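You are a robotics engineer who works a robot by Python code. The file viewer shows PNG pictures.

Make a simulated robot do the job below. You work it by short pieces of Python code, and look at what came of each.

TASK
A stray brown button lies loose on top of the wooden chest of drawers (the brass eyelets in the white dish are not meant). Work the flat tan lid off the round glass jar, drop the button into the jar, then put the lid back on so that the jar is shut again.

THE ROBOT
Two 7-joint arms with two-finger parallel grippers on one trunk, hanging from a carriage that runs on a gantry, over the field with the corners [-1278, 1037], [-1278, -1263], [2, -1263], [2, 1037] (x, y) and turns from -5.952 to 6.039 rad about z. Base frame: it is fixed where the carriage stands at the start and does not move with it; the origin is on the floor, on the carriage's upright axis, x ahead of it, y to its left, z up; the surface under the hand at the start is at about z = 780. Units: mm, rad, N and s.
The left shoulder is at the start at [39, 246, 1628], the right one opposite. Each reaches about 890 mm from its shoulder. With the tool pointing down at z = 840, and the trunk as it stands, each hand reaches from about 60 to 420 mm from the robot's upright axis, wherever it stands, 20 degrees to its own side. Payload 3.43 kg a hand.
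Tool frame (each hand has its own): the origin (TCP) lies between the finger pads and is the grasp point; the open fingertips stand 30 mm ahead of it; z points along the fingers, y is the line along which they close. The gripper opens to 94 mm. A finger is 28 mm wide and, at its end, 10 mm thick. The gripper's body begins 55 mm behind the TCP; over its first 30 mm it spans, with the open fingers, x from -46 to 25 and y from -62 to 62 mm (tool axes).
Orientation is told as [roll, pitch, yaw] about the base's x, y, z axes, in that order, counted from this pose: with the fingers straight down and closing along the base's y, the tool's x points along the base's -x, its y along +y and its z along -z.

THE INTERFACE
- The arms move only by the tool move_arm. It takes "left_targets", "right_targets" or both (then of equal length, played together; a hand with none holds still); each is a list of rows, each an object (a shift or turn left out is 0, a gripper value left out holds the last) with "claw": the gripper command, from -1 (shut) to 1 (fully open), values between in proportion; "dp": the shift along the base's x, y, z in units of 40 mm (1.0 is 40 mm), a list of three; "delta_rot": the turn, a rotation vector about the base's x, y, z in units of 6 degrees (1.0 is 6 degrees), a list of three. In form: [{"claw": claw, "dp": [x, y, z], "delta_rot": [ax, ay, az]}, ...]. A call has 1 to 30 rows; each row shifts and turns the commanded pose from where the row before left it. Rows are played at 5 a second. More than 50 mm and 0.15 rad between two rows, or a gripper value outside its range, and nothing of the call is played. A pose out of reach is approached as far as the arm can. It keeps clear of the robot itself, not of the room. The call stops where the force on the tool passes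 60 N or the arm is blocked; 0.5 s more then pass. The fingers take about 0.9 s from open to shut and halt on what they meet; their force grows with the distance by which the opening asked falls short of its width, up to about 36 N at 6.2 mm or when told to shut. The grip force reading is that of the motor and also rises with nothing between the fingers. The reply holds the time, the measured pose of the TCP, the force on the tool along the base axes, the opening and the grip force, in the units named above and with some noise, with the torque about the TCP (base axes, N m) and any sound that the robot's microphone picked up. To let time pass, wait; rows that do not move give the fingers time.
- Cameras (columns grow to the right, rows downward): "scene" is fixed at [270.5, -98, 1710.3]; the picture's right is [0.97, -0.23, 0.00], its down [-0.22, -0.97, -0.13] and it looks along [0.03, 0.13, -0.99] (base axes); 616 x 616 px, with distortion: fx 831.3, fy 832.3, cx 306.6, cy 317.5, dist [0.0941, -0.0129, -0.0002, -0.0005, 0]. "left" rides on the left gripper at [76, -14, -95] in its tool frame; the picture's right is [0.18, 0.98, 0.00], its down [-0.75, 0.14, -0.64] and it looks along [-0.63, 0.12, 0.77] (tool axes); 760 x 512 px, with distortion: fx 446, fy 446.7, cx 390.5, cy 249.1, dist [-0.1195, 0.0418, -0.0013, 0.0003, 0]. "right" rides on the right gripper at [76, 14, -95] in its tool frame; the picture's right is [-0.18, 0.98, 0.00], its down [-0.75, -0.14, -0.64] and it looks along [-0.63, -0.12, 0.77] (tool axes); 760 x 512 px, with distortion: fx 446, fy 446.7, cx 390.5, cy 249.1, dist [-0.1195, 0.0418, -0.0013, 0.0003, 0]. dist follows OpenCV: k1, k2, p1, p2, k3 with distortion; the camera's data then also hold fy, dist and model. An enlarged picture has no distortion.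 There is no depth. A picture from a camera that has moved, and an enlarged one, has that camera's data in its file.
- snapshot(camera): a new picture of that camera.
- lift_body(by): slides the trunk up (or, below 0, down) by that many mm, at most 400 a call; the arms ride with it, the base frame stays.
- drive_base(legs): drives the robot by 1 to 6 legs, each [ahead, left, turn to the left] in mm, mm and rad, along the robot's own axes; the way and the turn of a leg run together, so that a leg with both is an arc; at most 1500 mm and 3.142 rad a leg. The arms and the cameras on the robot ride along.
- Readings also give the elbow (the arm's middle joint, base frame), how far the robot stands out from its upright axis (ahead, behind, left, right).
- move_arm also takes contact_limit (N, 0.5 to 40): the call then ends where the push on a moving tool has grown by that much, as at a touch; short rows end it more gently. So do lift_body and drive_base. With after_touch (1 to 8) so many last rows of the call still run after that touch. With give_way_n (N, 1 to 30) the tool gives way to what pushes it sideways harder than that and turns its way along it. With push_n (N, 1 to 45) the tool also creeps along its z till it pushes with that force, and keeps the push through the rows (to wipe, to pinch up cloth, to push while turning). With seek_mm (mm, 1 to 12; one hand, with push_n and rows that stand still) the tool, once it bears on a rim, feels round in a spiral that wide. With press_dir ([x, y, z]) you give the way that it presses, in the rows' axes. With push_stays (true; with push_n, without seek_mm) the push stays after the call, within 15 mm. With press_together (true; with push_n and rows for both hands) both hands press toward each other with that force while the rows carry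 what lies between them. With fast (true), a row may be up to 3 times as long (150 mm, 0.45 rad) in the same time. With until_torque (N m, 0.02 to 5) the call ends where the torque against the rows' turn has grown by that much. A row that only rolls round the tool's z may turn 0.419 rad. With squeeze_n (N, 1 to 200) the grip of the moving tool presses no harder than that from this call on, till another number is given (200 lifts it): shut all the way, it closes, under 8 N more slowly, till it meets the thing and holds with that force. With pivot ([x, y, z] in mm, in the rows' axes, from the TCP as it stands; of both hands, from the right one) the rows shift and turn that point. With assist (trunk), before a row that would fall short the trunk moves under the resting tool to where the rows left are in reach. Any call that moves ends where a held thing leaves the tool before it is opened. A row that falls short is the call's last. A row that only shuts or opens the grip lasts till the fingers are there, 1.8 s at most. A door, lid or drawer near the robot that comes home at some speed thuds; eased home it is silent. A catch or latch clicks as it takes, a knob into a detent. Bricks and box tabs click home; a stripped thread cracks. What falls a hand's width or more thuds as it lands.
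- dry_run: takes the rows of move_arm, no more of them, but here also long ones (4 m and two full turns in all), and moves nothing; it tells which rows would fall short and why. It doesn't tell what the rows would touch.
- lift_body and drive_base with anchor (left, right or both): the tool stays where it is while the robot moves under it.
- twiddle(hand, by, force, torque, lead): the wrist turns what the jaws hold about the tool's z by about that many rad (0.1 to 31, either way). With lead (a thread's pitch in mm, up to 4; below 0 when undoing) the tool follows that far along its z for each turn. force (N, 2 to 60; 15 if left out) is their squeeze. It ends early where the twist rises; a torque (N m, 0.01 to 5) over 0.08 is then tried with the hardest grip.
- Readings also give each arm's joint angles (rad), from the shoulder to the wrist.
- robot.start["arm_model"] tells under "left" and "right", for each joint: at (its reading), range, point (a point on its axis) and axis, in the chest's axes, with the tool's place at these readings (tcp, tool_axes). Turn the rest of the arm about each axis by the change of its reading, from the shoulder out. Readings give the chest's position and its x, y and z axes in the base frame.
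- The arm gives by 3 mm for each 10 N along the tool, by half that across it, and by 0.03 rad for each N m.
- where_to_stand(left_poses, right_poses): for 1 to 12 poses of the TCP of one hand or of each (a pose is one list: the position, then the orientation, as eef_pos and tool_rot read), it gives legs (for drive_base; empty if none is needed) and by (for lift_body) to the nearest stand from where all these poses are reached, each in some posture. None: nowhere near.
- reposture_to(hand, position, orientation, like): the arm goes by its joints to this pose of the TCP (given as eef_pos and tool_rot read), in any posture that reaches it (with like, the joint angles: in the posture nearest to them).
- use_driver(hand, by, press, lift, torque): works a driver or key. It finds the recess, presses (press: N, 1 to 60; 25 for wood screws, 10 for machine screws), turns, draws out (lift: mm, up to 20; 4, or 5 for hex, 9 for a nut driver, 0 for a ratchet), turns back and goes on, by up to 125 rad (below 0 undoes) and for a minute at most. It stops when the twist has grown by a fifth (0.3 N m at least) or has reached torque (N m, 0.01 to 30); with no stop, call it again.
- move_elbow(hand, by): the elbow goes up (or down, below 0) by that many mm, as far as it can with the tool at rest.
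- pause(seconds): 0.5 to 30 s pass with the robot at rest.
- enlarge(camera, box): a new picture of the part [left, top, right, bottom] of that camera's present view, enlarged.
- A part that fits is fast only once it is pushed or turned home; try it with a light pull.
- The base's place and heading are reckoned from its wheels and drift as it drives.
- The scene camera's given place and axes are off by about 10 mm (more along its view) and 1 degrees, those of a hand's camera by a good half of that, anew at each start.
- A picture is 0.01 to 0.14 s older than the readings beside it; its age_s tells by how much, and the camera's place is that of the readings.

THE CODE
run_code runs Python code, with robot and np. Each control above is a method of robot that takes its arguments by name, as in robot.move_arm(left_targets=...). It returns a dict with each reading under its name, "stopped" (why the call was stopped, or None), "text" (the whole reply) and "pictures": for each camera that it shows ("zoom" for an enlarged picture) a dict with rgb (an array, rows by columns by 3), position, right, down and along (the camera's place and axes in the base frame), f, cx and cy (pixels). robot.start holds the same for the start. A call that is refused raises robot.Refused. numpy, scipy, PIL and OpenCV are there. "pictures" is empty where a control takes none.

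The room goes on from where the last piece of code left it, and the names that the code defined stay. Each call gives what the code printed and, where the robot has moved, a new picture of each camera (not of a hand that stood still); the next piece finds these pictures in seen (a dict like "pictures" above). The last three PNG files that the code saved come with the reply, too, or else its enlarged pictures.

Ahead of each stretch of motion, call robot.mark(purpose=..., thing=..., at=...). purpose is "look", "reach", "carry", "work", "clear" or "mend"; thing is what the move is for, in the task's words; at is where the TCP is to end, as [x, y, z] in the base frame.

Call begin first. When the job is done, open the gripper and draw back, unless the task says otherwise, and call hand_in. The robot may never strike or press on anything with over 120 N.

Request:
begin()

```text
The code runs in /workdir/runs/start0.
time: 0.0
left_eef_pos: [517.8, 106.9, 1107.9]
left_tool_rot: [-0.001, 0.001, -0.001]
left_contact_force: [-0.6, -0.3, 0.8]
left_wrist_torque: [0.0, 0.01, -0.03]
left_grip_width: 94.0
left_finger_force: 0.1
left_joint angles: [0.307, -0.087, -0.267, 1.283, -0.014, -1.604, 0.295]
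left_elbow: [170.1, 207.1, 1318.2]
right_eef_pos: [436.1, -232.1, 1126.2]
right_tool_rot: [0.001, 0.0, -0.001]
right_contact_force: [-0.6, -0.5, -0.8]
right_wrist_torque: [0.0, 0.02, -0.02]
right_grip_width: 94.0
right_finger_force: 0.0
right_joint angles: [0.012, 0.009, -0.056, 1.719, 0.054, -1.731, 0.0]
right_elbow: [73.7, -246.3, 1287.7]
trunk travel left (down, up): [-781.0, 0.0]
robot x, y, heading: [-3.7, -2.3, 0.003]
stands out: [566.0, 94.0, 308.0, 305.0]
chest position: [-0.8, -0.3, 1628.1]
chest axes: [[1.0, 0.0, 0.0], [0.0, 1.0, 0.0], [0.0, 0.0, 1.0]]
at 0 s; pictures: scene, right, left
```

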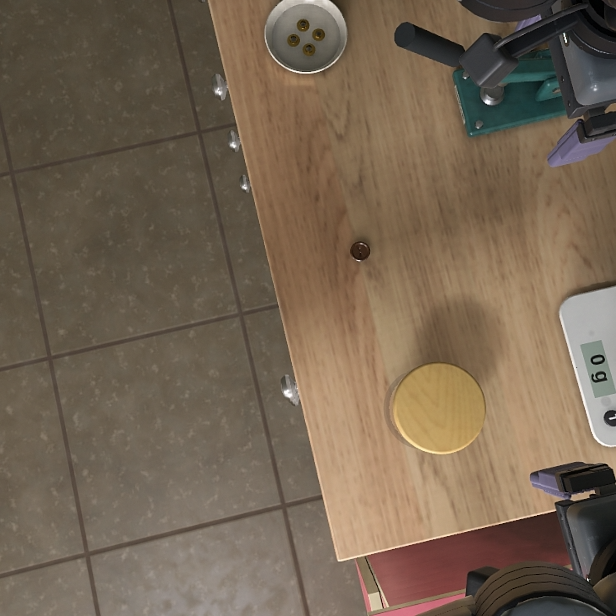

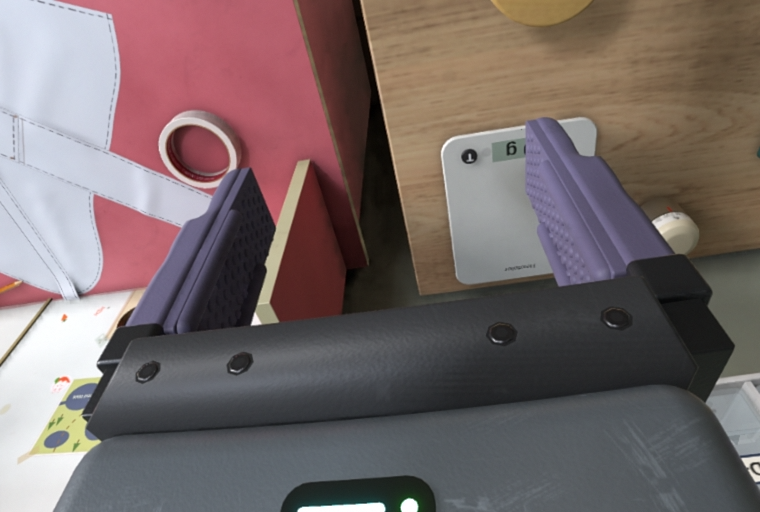

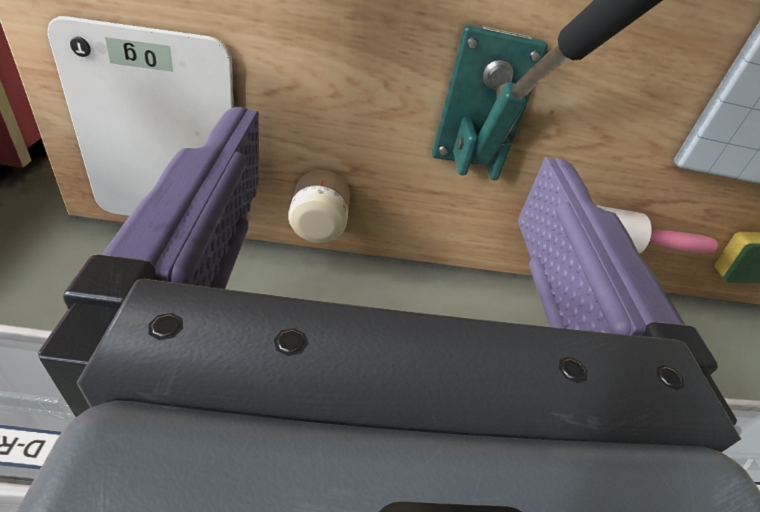

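```python
import numpy as np, cv2, json
from PIL import Image
S=robot.start
print(S.keys())
for k,p in S['pictures'].items():
    print(k,{a:(b if a!='rgb' else b.shape) for a,b in p.items()})
print(json.dumps(S['arm_model'],default=str))
z1=robot.enlarge(camera='scene',box=[370,340,510,480])
z2=robot.enlarge(camera='scene',box=[310,200,410,300])
z3=robot.enlarge(camera='right',box=[450,0,650,100])
for i,z in enumerate([z1,z2,z3]):
    p=z['pictures']['zoom']; print({a:(b if a!='rgb' else b.shape) for a,b in p.items()})
print(z1['text'])
```

```text
dict_keys(['stopped', 'text', 'time', 'left_eef_pos', 'left_tool_rot', 'left_contact_force', 'left_wrist_torque', 'left_grip_width', 'left_finger_force', 'left_joint angles', 'left_elbow', 'right_eef_pos', 'right_tool_rot', 'right_contact_force', 'right_wrist_torque', 'right_grip_width', 'right_finger_force', 'right_joint angles', 'right_elbow', 'trunk travel left (down, up)', 'robot x, y, heading', 'stands out', 'chest position', 'chest axes', 'pictures', 'arm_model'])
scene {'position': array([ 270.5,  -98. , 1710.3]), 'right': array([ 0.9742, -0.2258,  0.    ]), 'down': array([-0.2238, -0.9654, -0.134 ]), 'along': array([ 0.0303,  0.1306, -0.991 ]), 'f': 831.3, 'cx': 306.6, 'cy': 317.5, 'fy': 832.3, 'dist': array([ 0.0941, -0.0129, -0.0002, -0.0005,  0.    ]), 'model': 'radial', 'age_s': 0.084, 'rgb': (616, 616, 3)}
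right {'position': array([ 359.3, -214.6, 1222.4]), 'right': array([ 0.1844,  0.9828, -0.001 ]), 'down': array([ 0.7528, -0.1405,  0.6431]), 'along': array([ 0.6319, -0.1193, -0.7658]), 'f': 446.0, 'cx': 390.5, 'cy': 249.1, 'fy': 446.7, 'dist': array([-0.1195,  0.0418, -0.0013,  0.0003,  0.    ]), 'model': 'radial', 'age_s': 0.073, 'rgb': (512, 760, 3)}
left {'position': array([ 440. ,   93.9, 1201.5]), 'right': array([-1.855e-01,  9.826e-01, -2.000e-04]), 'down': array([0.7534, 0.1423, 0.642 ]), 'along': array([ 0.6308,  0.1189, -0.7667]), 'f': 446.0, 'cx': 390.5, 'cy': 249.1, 'fy': 446.7, 'dist': array([-0.1195,  0.0418, -0.0013,  0.0003,  0.    ]), 'model': 'radial', 'age_s': 0.077, 'rgb': (512, 760, 3)}
{"left": {"at": [0.30805, -0.08779, -0.26738, 1.28352, -0.01414, -1.60343, 0.29514], "range": [[-1.15192, 2.96706], [-0.40143, 2.56563], [-2.56563, 2.56563], [0.03491, 2.51327], [-1.46608, 1.46608], [-2.00713, 2.00713], [-3.00197, 3.00197]], "point": [[40.0, 173.2, 0.0], [40.0, 246.2, 0.0], [70.7, 237.3, -96.5], [170.8, 208.3, -311.8], [443.6, 129.5, -333.8], [518.3, 106.8, -331.2], [518.3, 106.8, -386.2]], "axis": [[0.0, -1.0, 0.0], [0.9529, 0.0, 0.3032], [-0.302, 0.0876, 0.9493], [-0.2774, -0.9608, 0.0005], [-0.0312, 0.0095, 0.9995], [-0.2909, -0.9568, 0.0], [0.0, 0.0, 1.0]], "slides": [false, false, false, false, false, false, false], "tcp": [518.3, 106.8, -521.2], "tool_axes": [[-1.0, -0.0001, 0.0], [-0.0001, 1.0, 0.0], [0.0, 0.0, -1.0]]}, "right": {"at": [0.01274, 0.00803, -0.05515, 1.71897, 0.05498, -1.73154, 0.00087], "range": [[-1.15192, 2.96706], [-0.40143, 2.56563], [-2.56563, 2.56563], [0.03491, 2.51327], [-1.46608, 1.46608], [-2.00713, 2.00713], [-3.00197, 3.00197]], "point": [[40.0, -173.2, 0.0], [40.0, -246.2, 0.0], [41.3, -247.0, -101.6], [75.6, -247.2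, -338.4], [359.5, -231.4, -324.0], [436.7, -231.4, -311.5], [436.7, -231.4, -366.5]], "axis": [[0.0, -1.0, 0.0], [-0.9999, 0.0, -0.0128], [0.0128, -0.0081, -0.9999], [0.055, -0.9984, 0.0088], [0.1601, 0.0001, -0.9871], [0.0009, -1.0, 0.0], [0.0, 0.0, -1.0]], "slides": [false, false, false, false, false, false, false], "tcp": [436.7, -231.4, -501.5], "tool_axes": [[-1.0, 0.0, 0.0], [0.0, 1.0, 0.0], [0.0, 0.0, -1.0]]}}
{'position': array([ 270.5,  -98. , 1710.3]), 'right': array([ 0.9742, -0.2258,  0.    ]), 'down': array([-0.2238, -0.9654, -0.134 ]), 'along': array([ 0.0303,  0.1306, -0.991 ]), 'f': 3675.9, 'cx': -279.1, 'cy': -99.0, 'age_s': 0.084, 'rgb': (616, 616, 3)}
{'position': array([ 270.5,  -98. , 1710.3]), 'right': array([ 0.9742, -0.2258,  0.    ]), 'down': array([-0.2238, -0.9654, -0.134 ]), 'along': array([ 0.0303,  0.1306, -0.991 ]), 'f': 5126.4, 'cx': -20.8, 'cy': 722.8, 'age_s': 0.084, 'rgb': (616, 616, 3)}
{'position': array([ 359.3, -214.6, 1222.4]), 'right': array([ 0.1844,  0.9828, -0.001 ]), 'down': array([ 0.7528, -0.1405,  0.6431]), 'along': array([ 0.6319, -0.1193, -0.7658]), 'f': 1564.3, 'cx': -211.7, 'cy': 985.2, 'age_s': 0.073, 'rgb': (511, 760, 3)}
4.42 times; it has an f, cx and cy of its own
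at 0 s; pictures: 002_zoom.png, 003_zoom.png, 004_zoom.png
```

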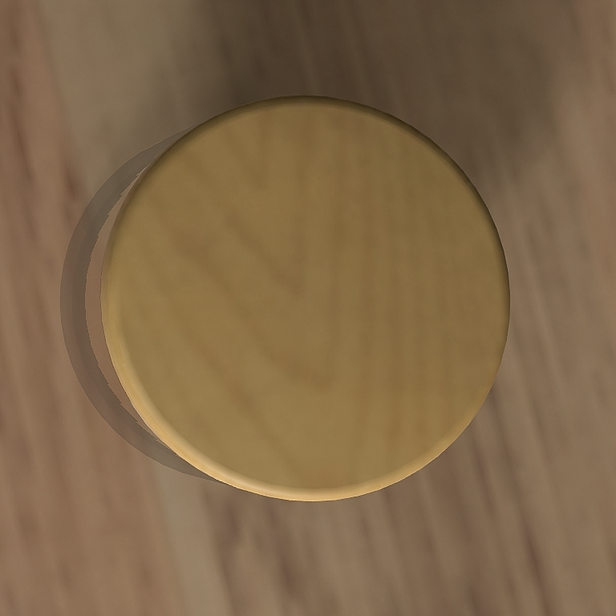

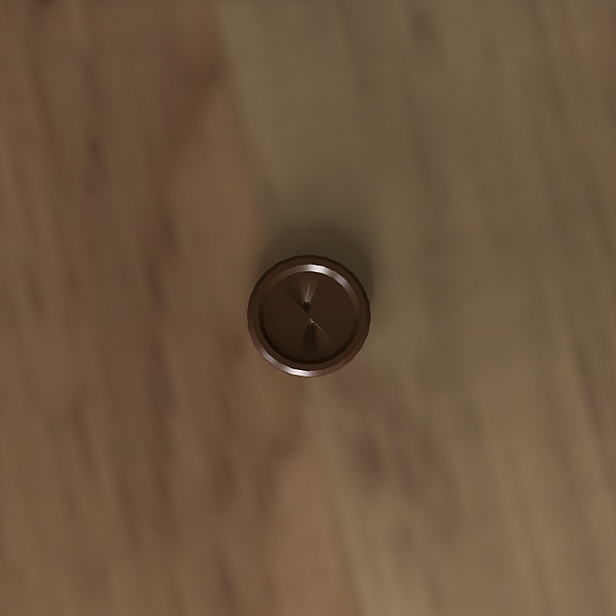

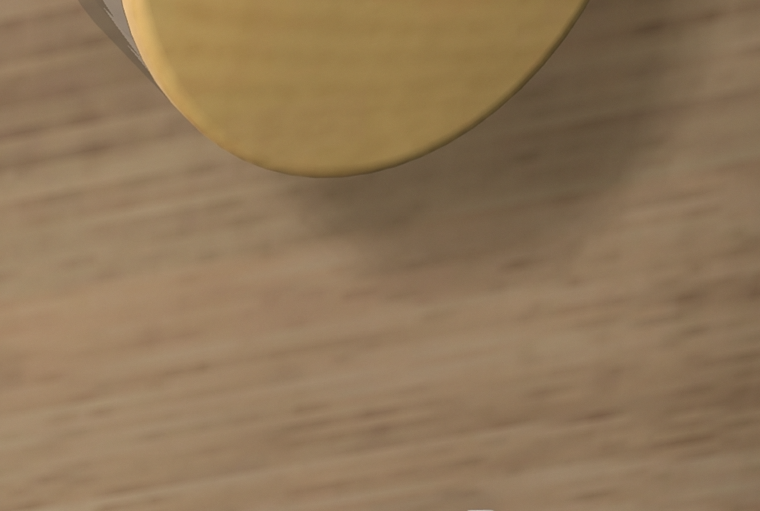

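```python
from scipy.spatial.transform import Rotation as Rot
from scipy.optimize import least_squares
def rays(p,uv):
    uv=np.atleast_2d(np.array(uv,float))
    K=np.array([[p['f'],0,p['cx']],[0,p.get('fy',p['f']),p['cy']],[0,0,1]])
    d=np.array(p.get('dist',np.zeros(5)),float)
    n=cv2.undistortPointsIter(uv.reshape(-1,1,2),K,d,None,None,(3,50,1e-9)).reshape(-1,2)
    v=n[:,:1]*p['right']+n[:,1:]*p['down']+p['along']
    return v
def onz(p,uv,z):
    v=rays(p,uv); t=(z-p['position'][2])/v[:,2]
    return p['position']+v*t[:,None]
def proj(p,X):
    X=np.atleast_2d(np.array(X,float))-p['position']
    c=np.stack([X@p['right'],X@p['down'],X@p['along']],1)
    K=np.array([[p['f'],0,p['cx']],[0,p.get('fy',p['f']),p['cy']],[0,0,1]])
    d=np.array(p.get('dist',np.zeros(5)),float)
    return cv2.projectPoints(c.reshape(-1,1,3),np.zeros(3),np.zeros(3),K,d)[0].reshape(-1,2)
def tri(obs):
    A=np.zeros((3,3));b=np.zeros(3)
    for p,uv in obs:
        v=rays(p,uv)[0];v/=np.linalg.norm(v);M=np.eye(3)-np.outer(v,v);A+=M;b+=M@p['position']
    X=np.linalg.solve(A,b)
    return X,[np.round(proj(p,X)[0]-uv,1) for p,uv in obs]
def fitc(P):
    A=np.c_[2*P[:,0],2*P[:,1],np.ones(len(P))];b=(P[:,:2]**2).sum(1)
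    s=np.linalg.lstsq(A,b,rcond=None)[0];r=np.sqrt(s[2]+s[0]**2+s[1]**2)
    return s[0],s[1],r,np.std(np.hypot(P[:,0]-s[0],P[:,1]-s[1]))
P0=S['pictures']
Z1,Z2,Z3=[z['pictures']['zoom'] for z in (z1,z2,z3)]
def lidmask(p,hlo=18,slo=110):
    h=cv2.cvtColor(cv2.GaussianBlur(p['rgb'],(3,3),0),cv2.COLOR_RGB2HSV)
    m=((h[...,0]>=hlo)&(h[...,0]<=30)&(h[...,1]>slo)).astype(np.uint8)
    m=cv2.morphologyEx(m,cv2.MORPH_OPEN,np.ones((3,3)))
    c=max(cv2.findContours(m,cv2.RETR_EXTERNAL,cv2.CHAIN_APPROX_NONE)[0],key=cv2.contourArea)[:,0]
    H,W=m.shape
    return c[(c[:,0]>1)&(c[:,1]>1)&(c[:,0]<W-2)&(c[:,1]<H-2)]
c1=lidmask(Z1,16);c3=lidmask(Z3,16,115)
for z in (840,860,880,900,920,940,960):
    print(z,np.round(fitc(onz(Z1,c1,z)),1),np.round(fitc(onz(Z3,c3,z)),1))
print('button',onz(Z2,[[309,316],[248,316],[370,316]],784))
print('scale T',tri([(P0['right'],[469,156.5]),(P0['left'],[80,46]),(P0['scene'],[612,417])]))
print('table corner',tri([(P0['right'],[420,295]),(P0['left'],[68,215])]))
print('edges',onz(P0['scene'],[[338,560],[208,0],[555,512]],780))
print('press corner',tri([(P0['scene'],[469,136]),(P0['left'],[465,26])]))
print('dish',onz(P0['scene'],[[305,34]],800))
a=Z1['rgb'].copy();a[c1[:,1],c1[:,0]]=[255,0,0];Image.fromarray(a).save('a.png')
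a=Z3['rgb'].copy();a[c3[:,1],c3[:,0]]=[255,0,0];Image.fromarray(a).save('b.png')
```

```text
840 [ 410.3 -105.4   47.5    0.8] [ 4.155e+02 -1.043e+02  5.120e+01  1.000e-01]
860 [ 407.1 -105.2   46.4    0.8] [ 4.125e+02 -1.101e+02  4.850e+01  1.000e-01]
880 [ 403.9 -105.1   45.3    0.7] [ 4.096e+02 -1.158e+02  4.580e+01  1.000e-01]
900 [ 400.7 -104.9   44.3    0.7] [ 4.066e+02 -1.216e+02  4.320e+01  1.000e-01]
920 [ 397.5 -104.7   43.2    0.7] [ 4.037e+02 -1.274e+02  4.050e+01  1.000e-01]
940 [ 394.2 -104.6   42.1    0.7] [ 4.008e+02 -1.332e+02  3.780e+01  1.000e-01]
960 [ 391.  -104.4   41.     0.7] [ 3.978e+02 -1.389e+02  3.510e+01  1.000e-01]
button [[375.12638158  84.05547737 784.        ]
 [364.17349377  86.59413685 784.        ]
 [386.07926939  81.51681788 784.        ]]
scale T (array([ 597.4116326 , -166.36357723,  790.84060826]), [array([ 6.8, -5.3]), array([1.3, 4.6]), array([2.9, 7.8])])
table corner (array([ 831.83141622, -259.13869826,  758.28772431]), [array([ 0.1, -3. ]), array([-1.2,  3.2])])
edges [[ 272.43952994 -239.84308852  780.        ]
 [ 271.11767461  416.24193152  780.        ]
 [ 512.82888365 -242.6337912   780.        ]]
press corner (array([501.60463128, 156.95064239, 880.35264263]), [array([0.3, 0. ]), array([ 0.3, -0.3])])
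dish [[370.5168633  341.21633837 800.        ]]
at 0 s; pictures: a.png, b.png
```

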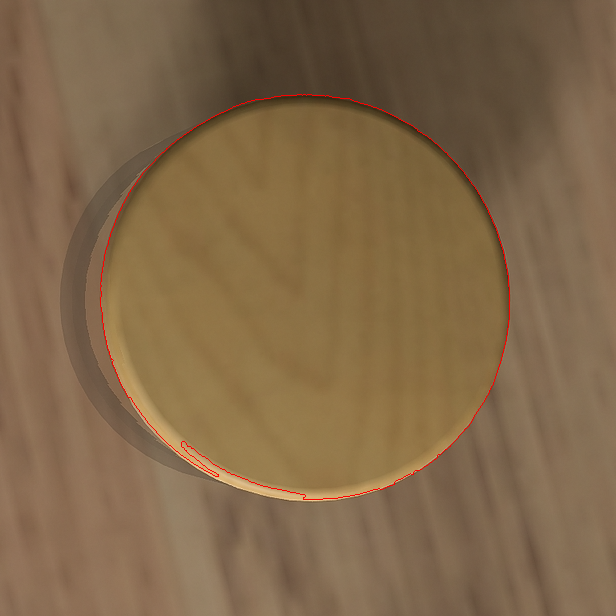

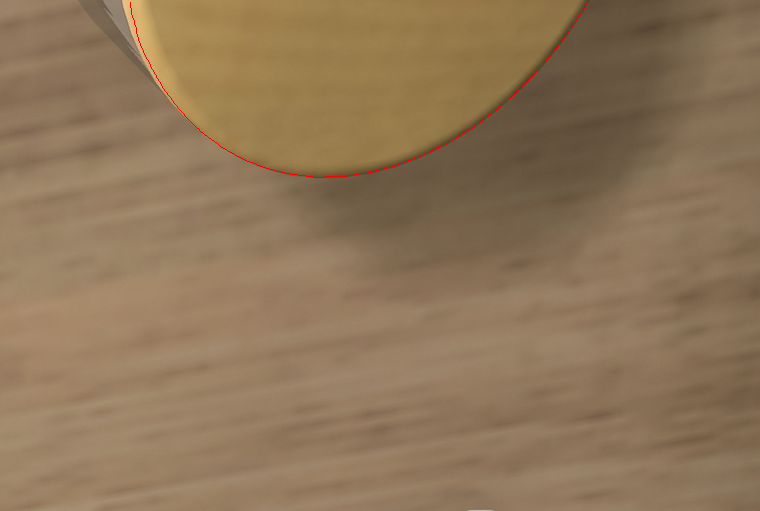

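```python
def zoom(cam,box):
    return robot.enlarge(camera=cam,box=box)['pictures']['zoom']
def save(p,name,gam=1.0):
    a=p['rgb'] if isinstance(p,dict) else p
    if gam!=1: a=(255*(a/255.)**gam).astype(np.uint8)
    Image.fromarray(a).save(name)
RF1=zoom('right',[120,150,340,298]);RF2=zoom('right',[450,100,670,248])
LF1=zoom('left',[120,90,340,238]);LF2=zoom('left',[450,140,670,288])
save(np.hstack([RF1['rgb'],RF2['rgb']]),'a.png',0.7);save(np.hstack([LF1['rgb'],LF2['rgb']]),'b.png',0.7)
SF1=zoom('scene',[516,90,616,190]);SF2=zoom('scene',[516,430,616,530])
save(np.hstack([SF1['rgb'],SF2['rgb']]),'c.png',0.7)
```

```text
at 0 s; pictures: a.png, b.png, c.png
```

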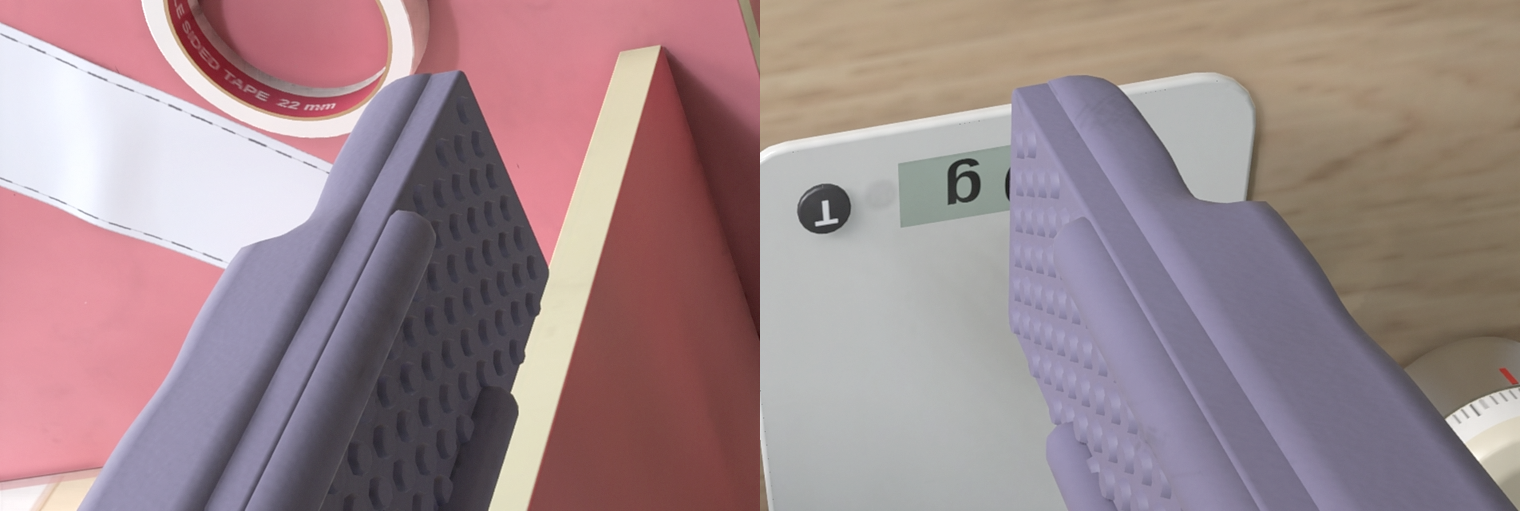

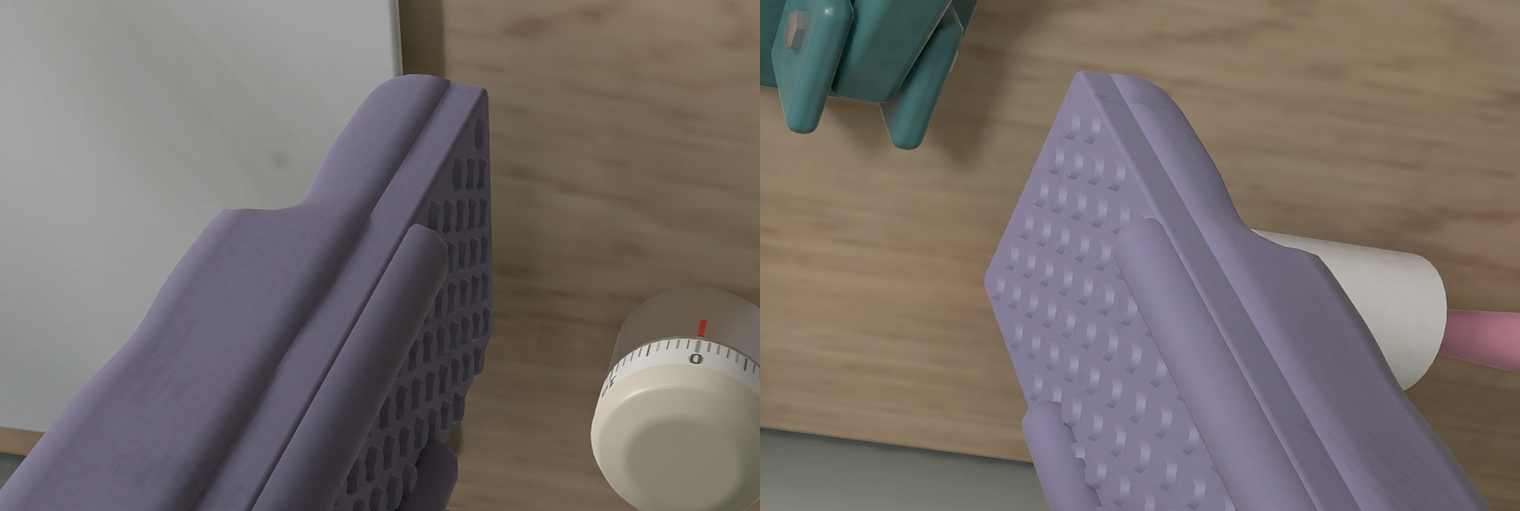

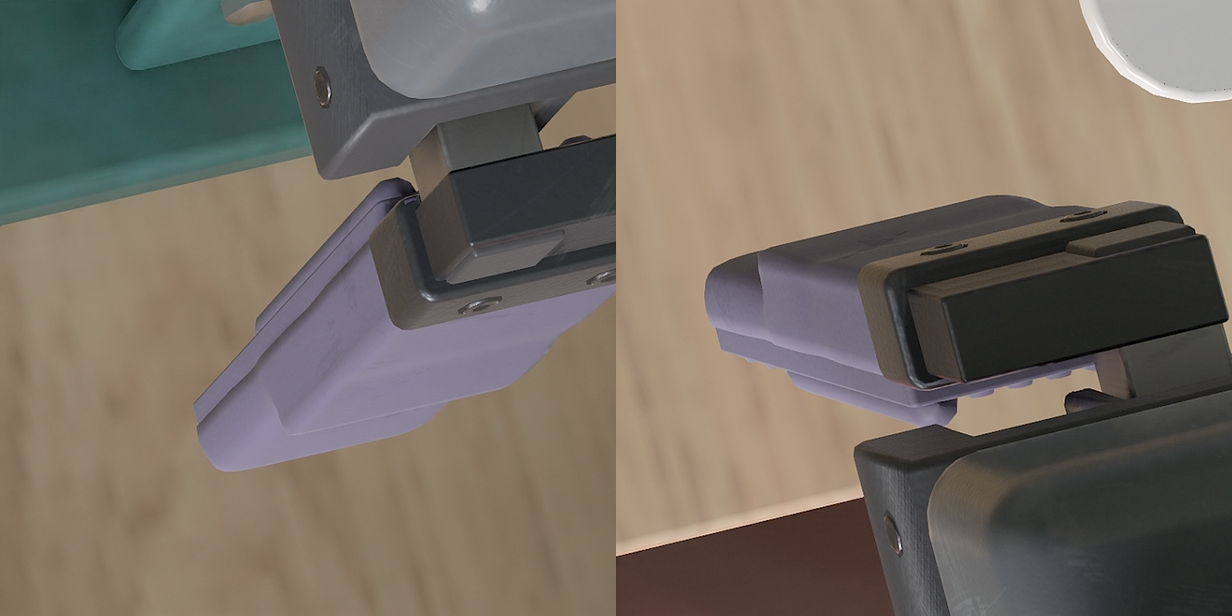

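```python
R0=np.diag([-1.,1,-1])
def Rtool(rpy): return Rot.from_euler('xyz',rpy).as_matrix()@R0
def pose(r,h): return np.array(r[h+'_eef_pos'],float),Rtool(r[h+'_tool_rot'])
def totool(p,r,h):
    t,R=pose(r,h);q=dict(p)
    q['position']=R.T@(p['position']-t)
    for k in('right','down','along'):q[k]=R.T@p[k]
    return q
for h,A,B,pa,pb in(('right',RF1,RF2,[[462,71],[549,272]],[[254,89],[250,330]]),('left',LF1,LF2,[[486,88],[493,333]],[[319,71],[224,281]])):
    a=totool(A,S,h);b=totool(B,S,h)
    print(h,a['position'],a['right'],a['down'],a['along'])
    print(np.round(onz(a,pa,30),1),np.round(onz(b,pb,30),1))
for h,A,uv in(('left',SF1,[[193,404],[222,470],[420,426]]),('right',SF2,[[722-616,349],[710-616,268]])):
    a=totool(A,S,h);print(h,np.round(onz(a,uv,30),1))
print(onz(Z1,[[60,300],[78,218],[120,165],[180,133],[80,385],[120,435],[190,473]],780))
print(fitc(onz(Z1,[[60,300],[78,218],[120,165],[180,133],[80,385],[120,435],[190,473]],780)))
a=zoom('scene',[316,470,616,616]);save(a,'a.png',0.8)
b=zoom('scene',[380,0,616,180]);save(b,'b.png',0.8)
```

```text
right [ 76.8174616   17.51938254 -96.18252871] [-0.18341711  0.98298242  0.00198298] [-0.75294012 -0.13910396 -0.64323943] [-0.63201898 -0.11943378  0.76568095]
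[[ 14.8 -40.5  30. ]
 [-10.3 -40.7  30. ]] [[ 14.8  47.4  30. ]
 [-11.7  47.3  30. ]]
left [ 77.88052219 -13.1713091  -93.5090417 ] [ 1.86482214e-01  9.82413904e-01 -5.95931662e-04] [-0.75261495  0.1424105  -0.64289567] [-0.63144717  0.12029675  0.76594902]
[[ 20.5 -41.6  30. ]
 [ -5.  -41.   30. ]] [[21.9 46.9 30. ]
 [-3.1 47.2 30. ]]
left [[ 16.8 -40.2  30. ]
 [ 15.5 -49.4  30. ]
 [-10.4 -49.4  30. ]]
right [[16.3 59.2 30. ]
 [15.3 68.5 30. ]]
[[ 359.20264912  -93.39185392  780.        ]
 [ 368.5263336   -74.42059715  780.        ]
 [ 382.06433221  -63.83257614  780.        ]
 [ 398.80910967  -59.40067662  780.        ]
 [ 359.04582437 -115.12872539  780.        ]
 [ 365.84336922 -129.44965912  780.        ]
 [ 380.64220398 -142.53552577  780.        ]]
(np.float64(402.1666155363853), np.float64(-103.66603957532743), np.float64(44.47958421744905), np.float64(0.14849091379500182))
at 0 s; pictures: a.png, b.png
```

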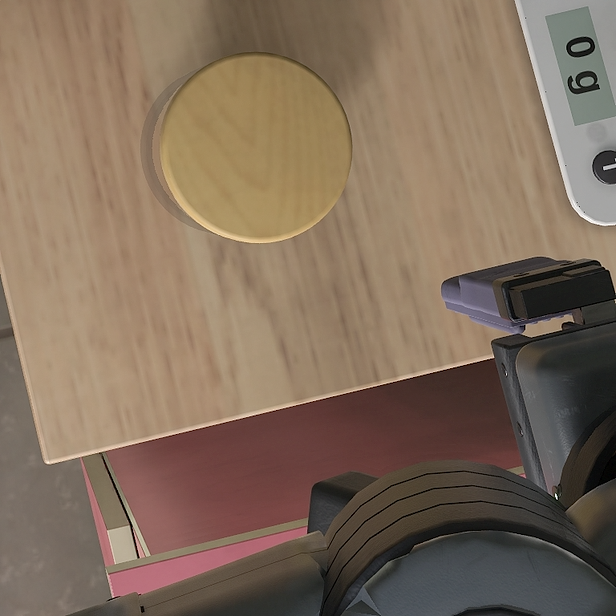

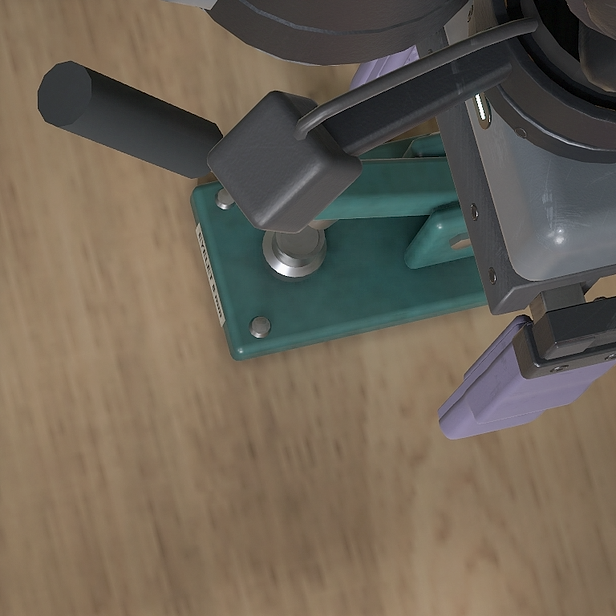

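```python
AM=S['arm_model']
def fk(h,q,chest=np.array([0,0,1628.])):
    m=AM[h];R=np.eye(3);t=np.zeros(3);pts=[]
    for i in range(7):
        p=np.array(m['point'][i]);a=np.array(m['axis'][i]);a=a/np.linalg.norm(a)
        pts.append(R@p+t+chest)
        Ri=Rot.from_rotvec(a*(q[i]-m['at'][i])).as_matrix()
        t=t+R@(p-Ri@p);R=R@Ri
    return R@np.array(m['tcp'])+t+chest,R@np.array(m['tool_axes']).T,np.array(pts)
def ik(h,pos,Rt,q0,chest):
    lo,hi=np.array(AM[h]['range']).T
    def f(q):
        p,R,_=fk(h,q,chest)
        return np.r_[p-pos,300*Rot.from_matrix(R@Rt.T).as_rotvec(),0.5*(q-q0)]
    s=least_squares(f,np.clip(q0,lo+1e-3,hi-1e-3),bounds=(lo,hi))
    return s.x,np.linalg.norm(s.fun[:6])
def Rside(head,tilt): # heading deg, tilt below horizontal deg, camera underneath
    return Rtool([0,-np.radians(90-tilt),np.radians(head)])
def rpy(R): return Rot.from_matrix(R@R0.T).as_euler('xyz')
J=np.array([405,-115,845.])
for dz in (0,-100,-150,-200,-250,-300):
    ch=np.array([0,0,1628.+dz])
    q,e=ik('right',np.array([405,-115,908.]),Rtool([0,0,0]),np.array(S['right_joint angles']),ch)
    print(dz,'R',np.round(q,2),round(e,1),np.round(fk('right',q,ch)[2][3]))
    for head in(-30,-45,-60,-75):
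        Rt=Rside(head,22)
        q,e=ik('left',J-20*Rt[:,2],Rt,np.array(S['left_joint angles']),ch)
        print('    ',head,np.round(q,2),round(e,1),np.round(fk('left',q,ch)[2][[3,4,5]]).tolist())
print('handle',tri([(P0['scene'],[464,57]),(P0['left'],[570,46])]))
a=totool(RF1,S,'right');a['position']=np.array([80,15.1,-104.8])
for uv,x in(([400,210],13.5),([436,238],11),([462,71],13.5)):
    v=rays(a,uv)[0];print(a['position']+v*(x-80)/v[0])
```

```text
0 R [ 0.14 -0.12 -0.26  0.9   0.16 -1.06  0.13] 0.0 [ 117. -199. 1300.]
     -30 [ 0.2  -0.32 -0.37  0.18 -0.    0.61 -0.24] 68.5 [[131.0, 129.0, 1322.0], [200.0, 33.0, 1063.0], [227.0, 4.0, 995.0]]
     -45 [ 0.25 -0.24 -0.76  0.18 -0.    0.58  0.  ] 65.0 [[143.0, 145.0, 1320.0], [225.0, 64.0, 1060.0], [253.0, 36.0, 992.0]]
     -60 [ 0.33 -0.18 -1.14  0.18 -0.    0.61  0.25] 68.8 [[159.0, 157.0, 1322.0], [256.0, 89.0, 1063.0], [285.0, 63.0, 996.0]]
     -75 [ 0.41 -0.15 -1.49  0.18 -0.    0.68  0.43] 79.5 [[175.0, 166.0, 1326.0], [289.0, 105.0, 1072.0], [319.0, 80.0, 1005.0]]
-100 R [ 0.01 -0.04 -0.35  1.38  0.18 -1.4   0.17] 0.0 [  73. -223. 1190.]
     -30 [ 0.04 -0.25 -0.62  0.57  0.19  0.45 -0.04] 0.0 [[79.0, 144.0, 1206.0], [191.0, 10.0, 981.0], [236.0, -18.0, 924.0]]
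     -45 [ 0.1  -0.12 -0.7   0.65 -0.07  0.38 -0.08] 0.0 [[96.0, 186.0, 1198.0], [229.0, 64.0, 978.0], [267.0, 23.0, 924.0]]
     -60 [ 0.25 -0.06 -0.81  0.54 -0.3   0.44 -0.09] 0.0 [[143.0, 203.0, 1207.0], [284.0, 101.0, 981.0], [308.0, 54.0, 924.0]]
     -75 [ 0.48 -0.15 -1.5   0.2  -0.03  0.77  0.48] 0.2 [[193.0, 165.0, 1235.0], [322.0, 100.0, 990.0], [354.0, 73.0, 924.0]]
-150 R [-0.01 -0.   -0.37  1.55  0.17 -1.54  0.21] 0.0 [  66. -234. 1139.]
     -30 [-0.08 -0.11 -0.77  0.98  0.28  0.2   0.02] 0.0 [[36.0, 186.0, 1143.0], [180.0, 15.0, 966.0], [236.0, -18.0, 924.0]]
     -45 [-0.04 -0.03 -0.68  1.03 -0.09  0.16 -0.1 ] 0.0 [[51.0, 218.0, 1139.0], [221.0, 71.0, 964.0], [267.0, 23.0, 924.0]]
     -60 [ 0.06 -0.01 -0.56  0.95 -0.46  0.14 -0.24] 0.0 [[86.0, 228.0, 1141.0], [276.0, 114.0, 962.0], [308.0, 54.0, 924.0]]
     -75 [ 0.25 -0.04 -0.47  0.68 -0.81  0.12 -0.43] 0.0 [[150.0, 219.0, 1157.0], [341.0, 140.0, 961.0], [355.0, 73.0, 924.0]]
-200 R [-0.01  0.02 -0.38  1.7   0.13 -1.68  0.25] 0.0 [  66. -241. 1089.]
     -30 [-0.13 -0.03 -0.82  1.25  0.32  0.02  0.  ] 0.0 [[16.0, 212.0, 1090.0], [174.0, 18.0, 955.0], [236.0, -18.0, 924.0]]
     -45 [-0.11  0.03 -0.68  1.29 -0.08 -0.   -0.08] 0.0 [[26.0, 237.0, 1088.0], [216.0, 74.0, 953.0], [267.0, 23.0, 924.0]]
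     -60 [-0.04  0.03 -0.52  1.22 -0.49 -0.04 -0.19] 0.0 [[54.0, 240.0, 1088.0], [270.0, 117.0, 950.0], [308.0, 54.0, 924.0]]
     -75 [ 0.1  -0.04 -0.32  1.02 -0.89 -0.12 -0.38] 0.0 [[102.0, 223.0, 1094.0], [332.0, 145.0, 944.0], [355.0, 73.0, 924.0]]
-250 R [ 0.01  0.02 -0.38  1.82  0.1  -1.82  0.29] 0.0 [  71. -242. 1039.]
     -30 [-0.17  0.02 -0.86  1.46  0.35 -0.12 -0.03] 0.0 [[3.0, 229.0, 1040.0], [171.0, 20.0, 944.0], [236.0, -18.0, 924.0]]
     -45 [-0.16  0.07 -0.69  1.5  -0.07 -0.15 -0.07] 0.0 [[10.0, 251.0, 1039.0], [213.0, 76.0, 942.0], [267.0, 23.0, 924.0]]
     -60 [-0.09  0.06 -0.52  1.44 -0.5  -0.17 -0.12] 0.0 [[36.0, 251.0, 1038.0], [268.0, 119.0, 940.0], [308.0, 54.0, 924.0]]
     -75 [ 0.03 -0.01 -0.33  1.27 -0.91 -0.23 -0.23] 0.0 [[80.0, 232.0, 1040.0], [331.0, 146.0, 936.0], [355.0, 73.0, 924.0]]
-300 R [ 0.04  0.01 -0.37  1.93  0.07 -1.96  0.31] 0.0 [  82. -239.  990.]
     -30 [-0.19  0.05 -0.88  1.64  0.38 -0.26 -0.08] 0.0 [[-4.0, 239.0, 991.0], [169.0, 20.0, 934.0], [236.0, -18.0, 924.0]]
     -45 [-0.18  0.1  -0.71  1.68 -0.05 -0.29 -0.05] 0.0 [[2.0, 261.0, 990.0], [212.0, 77.0, 931.0], [267.0, 23.0, 924.0]]
     -60 [-0.12  0.09 -0.52  1.62 -0.51 -0.29 -0.04] 0.0 [[27.0, 260.0, 988.0], [268.0, 121.0, 931.0], [308.0, 54.0, 924.0]]
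     -75 [ 0.    0.02 -0.35  1.47 -0.93 -0.31 -0.08] 0.0 [[71.0, 242.0, 989.0], [333.0, 148.0, 930.0], [355.0, 73.0, 924.0]]
handle (array([ 476.34753982,  181.51811805, 1011.33882775]), [array([-0.3,  6. ]), array([10.2,  6.1])])
[ 13.5        -46.50626377   4.97076203]
[ 11.         -43.58445147   3.2639307 ]
[ 13.5        -47.15272463  30.60410146]
at 0 s; pictures: none, as the robot has not moved
```

```python
from scipy.spatial.transform import Slerp
from scipy.interpolate import CubicSpline, PchipInterpolator
last=S
LOG=[(S,P0)]
def ease(n):
    s=np.linspace(0,1,n+1);return 0.35*s+0.65*(3*s**2-2*s**3)
def rows_from(P,Rs,claws=None):
    out=[]
    for i in range(1,len(P)):
        r={'dp':((P[i]-P[i-1])/40).tolist(),'delta_rot':(Rot.from_matrix(Rs[i]@Rs[i-1].T).as_rotvec()/np.radians(6)).tolist()}
        if claws is not None and claws[i-1] is not None:r['claw']=float(claws[i-1])
        out.append(r)
    return out
def line(p0,Ra,p1,Rb,n,claw=None):
    s=ease(n);P=p0+np.outer(s,np.array(p1)-p0)
    Rs=Slerp([0,1],Rot.from_matrix([Ra,Rb]))(np.clip(s,0,1)).as_matrix()
    return rows_from(P,Rs,None if claw is None else [claw]*n)
def show(r):
    global last;last=r;print(r['text'])
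def grab():
    pics={c:robot.snapshot(camera=c)['pictures'][c] for c in('scene','left','right')}
    LOG.append((last,pics));return pics
HEAD=-40;hd=np.array([np.cos(np.radians(HEAD)),np.sin(np.radians(HEAD)),0]);ya=np.array([-hd[1],hd[0],0])
RL=Rside(HEAD,22);RR=Rtool([0,0,np.radians(HEAD)])
pl=np.array([405,-115,1030.])-110*hd;pr=np.array([405,-115,1126.])
L=line(*pose(S,'left'),pl,RL,14);Rr=line(*pose(S,'right'),pr,RR,14)
d=robot.dry_run(left_targets=L,right_targets=Rr);print(d['text'])
```

```text
every row is in reach
at 0 s; pictures: scene
```

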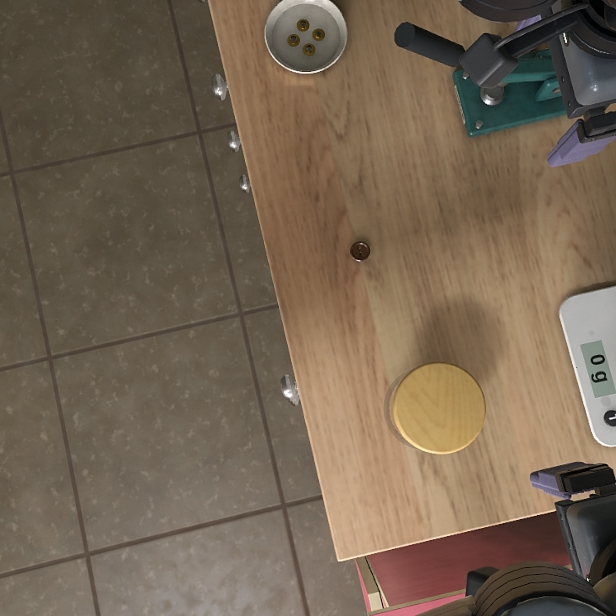

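```python
robot.mark(purpose='reach',thing='round glass jar and its flat tan lid',at=[405,-115,986])
show(robot.move_arm(left_targets=L,right_targets=Rr))
P1=grab();S1=last
for h in('left','right'):print(totool(P1[h],last,h)['position'])
```

```text
time: 3.2
left_eef_pos: [318.7, -43.8, 1030.6]
left_tool_rot: [0.005, -1.191, -0.704]
left_contact_force: [0.0, 0.1, 0.5]
left_wrist_torque: [-0.01, 0.01, 0.02]
left_grip_width: 94.0
left_finger_force: 0.1
left_joint angles: [-0.262, 0.194, -0.787, 1.405, 0.12, 0.108, 0.002]
left_elbow: [-27.5, 291.3, 1295.3]
right_eef_pos: [404.7, -113.6, 1127.7]
right_tool_rot: [-0.001, -0.003, -0.702]
right_contact_force: [0.0, -0.4, 0.4]
right_wrist_torque: [0.01, -0.01, 0.01]
right_grip_width: 94.0
right_finger_force: 0.1
right_joint angles: [0.031, 0.066, -0.489, 1.733, 0.414, -1.744, 0.78]
right_elbow: [77.9, -250.9, 1289.5]
left joints allow a turn about the tool's z of: [4.014, -2.094]
right joints allow a turn about the tool's z of: [2.793, -3.491]
trunk travel left (down, up): [-781.0, 0.0]
robot x, y, heading: [-3.7, -2.3, 0.003]
stands out: [458.0, 107.0, 370.0, 319.0]
chest position: [-0.7, -0.3, 1628.1]
chest axes: [[1.0, 0.0, 0.0001], [0.0, 1.0, 0.0], [-0.0001, 0.0, 1.0]]
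[ 77.7473453  -13.43967481 -95.30469789]
[ 76.4260178   14.26459078 -95.04401745]
at 3 s; pictures: scene, right, left
```

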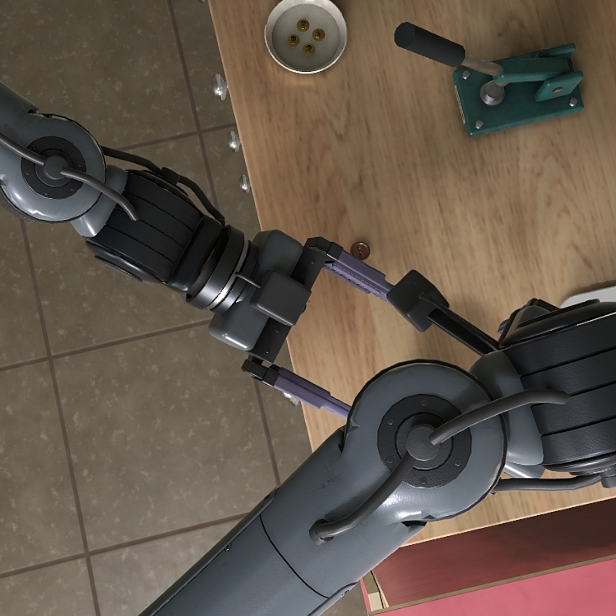

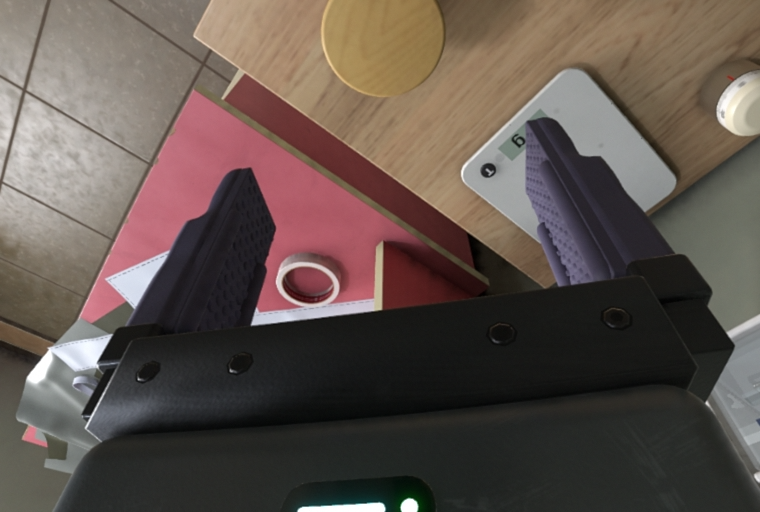

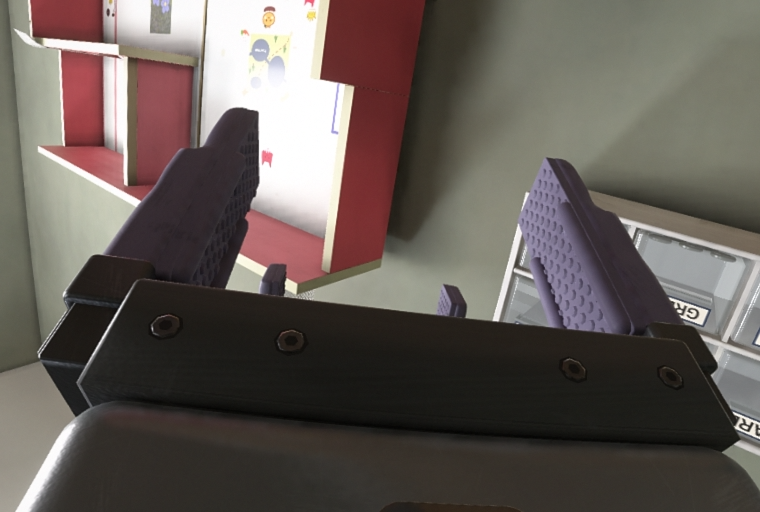

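```python
Z4=zoom('right',[290,0,480,128])
Z5=zoom('left',[230,220,500,360])
Z6=zoom('scene',[200,200,460,440])
def hull(c):
    m=np.zeros((900,900),np.uint8);cv2.fillConvexPoly(m,cv2.convexHull(c),1)
    d=cv2.distanceTransform(m,cv2.DIST_L2,3);return c[d[c[:,1],c[:,0]]<2.5]
c4=hull(lidmask(Z4,17,110))
for z in (860,880,900,920,940):
    print(z,np.round(fitc(onz(Z1,hull(c1),z)),1).tolist(),np.round(fitc(onz(Z3,c3,z)),1).tolist(),np.round(fitc(onz(Z4,c4,z)),1).tolist())
a=Z4['rgb'].copy();a[c4[:,1],c4[:,0]]=[255,0,0];save(a,'a.png');save(Z5,'b.png',0.7);save(Z6,'c.png',0.7)
for h in('left','right'):
    for r in(S,S1):
        p,R,_=fk(h,r[h+'_joint angles'],np.array(r['chest position']));print(h,np.round(p,1),np.round(rpy(R),4),r[h+'_eef_pos'])
```

```text
860 [406.8, -105.7, 46.7, 0.3] [412.5, -110.1, 48.5, 0.1] [410.4, -127.9, 46.9, 0.4]
880 [403.6, -105.5, 45.6, 0.3] [409.6, -115.8, 45.8, 0.1] [407.4, -123.8, 44.3, 0.4]
900 [400.4, -105.3, 44.5, 0.3] [406.6, -121.6, 43.2, 0.1] [404.4, -119.7, 41.7, 0.4]
920 [397.2, -105.1, 43.4, 0.3] [403.7, -127.4, 40.5, 0.1] [401.3, -115.5, 39.1, 0.4]
940 [394.0, -105.0, 42.3, 0.3] [400.8, -133.2, 37.8, 0.1] [398.3, -111.4, 36.5, 0.3]
left [ 516.8  107.2 1106.1] [0.0009 0.0021 0.0007] [517.8, 106.9, 1107.9]
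left [ 319.1  -43.3 1030.1] [ 0.0063 -1.1898 -0.7032] [318.7, -43.8, 1030.6]
right [ 435.6 -231.8 1126.3] [-0.0011  0.0002  0.0027] [436.1, -232.1, 1126.2]
right [ 405.2 -114.4 1127.4] [-0.0015 -0.0032 -0.7003] [404.7, -113.6, 1127.7]
at 3 s; pictures: a.png, b.png, c.png
```

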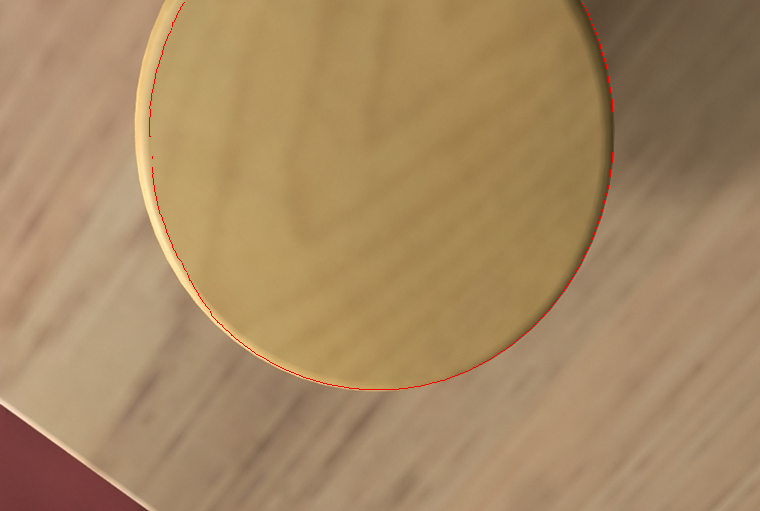

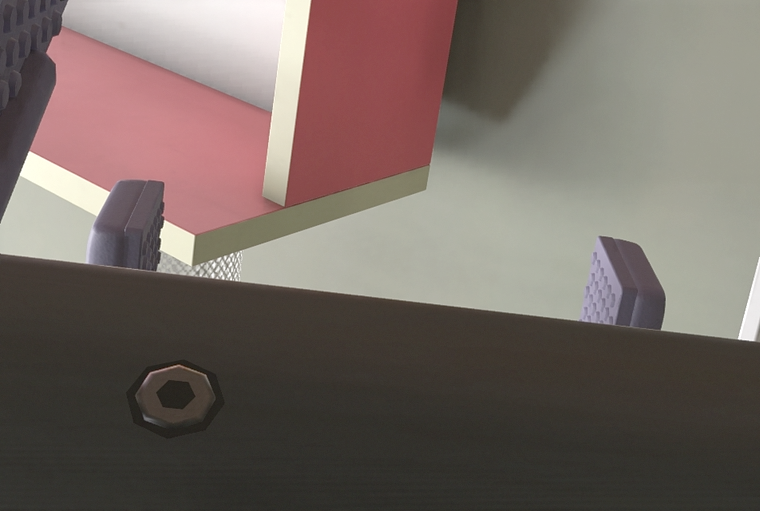

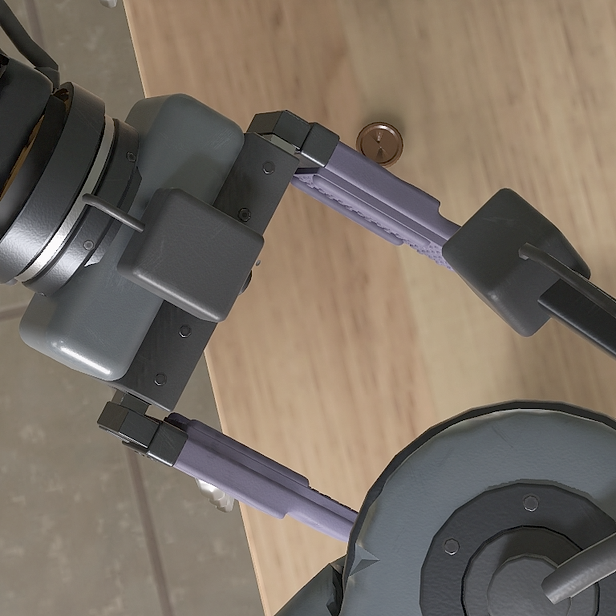

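```python
show(robot.lift_body(by=-140))
P2=grab();S2=last
```

```text
time: 5.5
left_eef_pos: [319.1, -43.4, 890.3]
left_tool_rot: [0.004, -1.188, -0.702]
left_contact_force: [-0.2, -0.8, 0.2]
left_wrist_torque: [0.03, 0.01, 0.0]
left_grip_width: 94.0
left_finger_force: 0.1
left_joint angles: [-0.262, 0.192, -0.787, 1.403, 0.12, 0.106, 0.003]
left_elbow: [-26.8, 291.0, 1156.9]
right_eef_pos: [405.9, -115.4, 987.5]
right_tool_rot: [-0.001, -0.001, -0.702]
right_contact_force: [0.3, 0.7, -0.5]
right_wrist_torque: [0.02, 0.02, 0.03]
right_grip_width: 94.0
right_finger_force: 0.0
right_joint angles: [0.03, 0.066, -0.487, 1.733, 0.415, -1.744, 0.777]
right_elbow: [79.5, -255.5, 1149.4]
trunk travel left (down, up): [-641.0, 140.0]
robot x, y, heading: [-3.7, -2.3, 0.003]
stands out: [457.0, 107.0, 370.0, 319.0]
chest position: [-1.2, 0.4, 1487.9]
chest axes: [[1.0, 0.0, 0.0], [0.0, 1.0, 0.0], [0.0, 0.0, 1.0]]
at 6 s; pictures: scene, right, left
```

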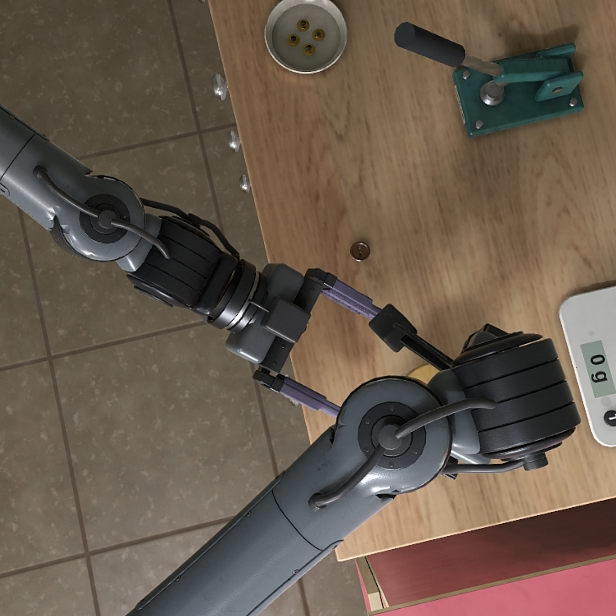

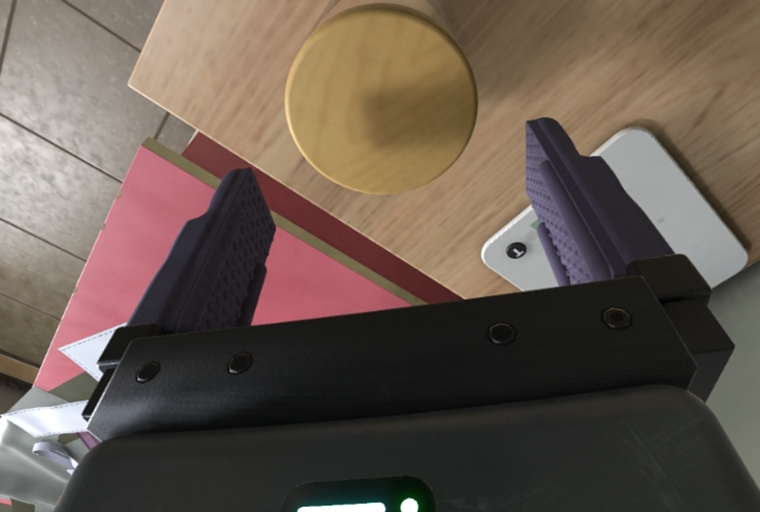

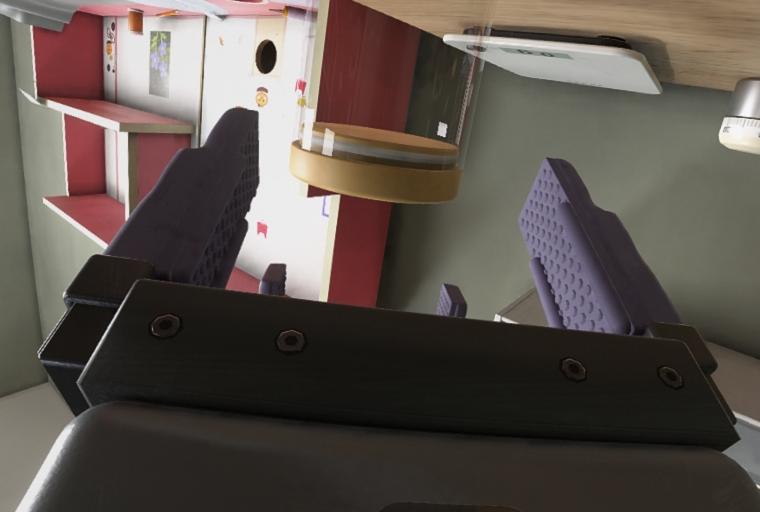

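```python
Z7=zoom('right',[230,0,540,209])
Z8=zoom('left',[270,85,490,233])
Z9=zoom('left',[230,220,500,360])
Z10=zoom('left',[400,0,700,200])
Z11=zoom('right',[450,110,760,319])
Z12=zoom('scene',[200,220,420,440])
save(Z7,'a.png');save(Z8,'b.png',0.8);save(Z10,'c.png',0.8)
```

```text
at 6 s; pictures: a.png, b.png, c.png
```

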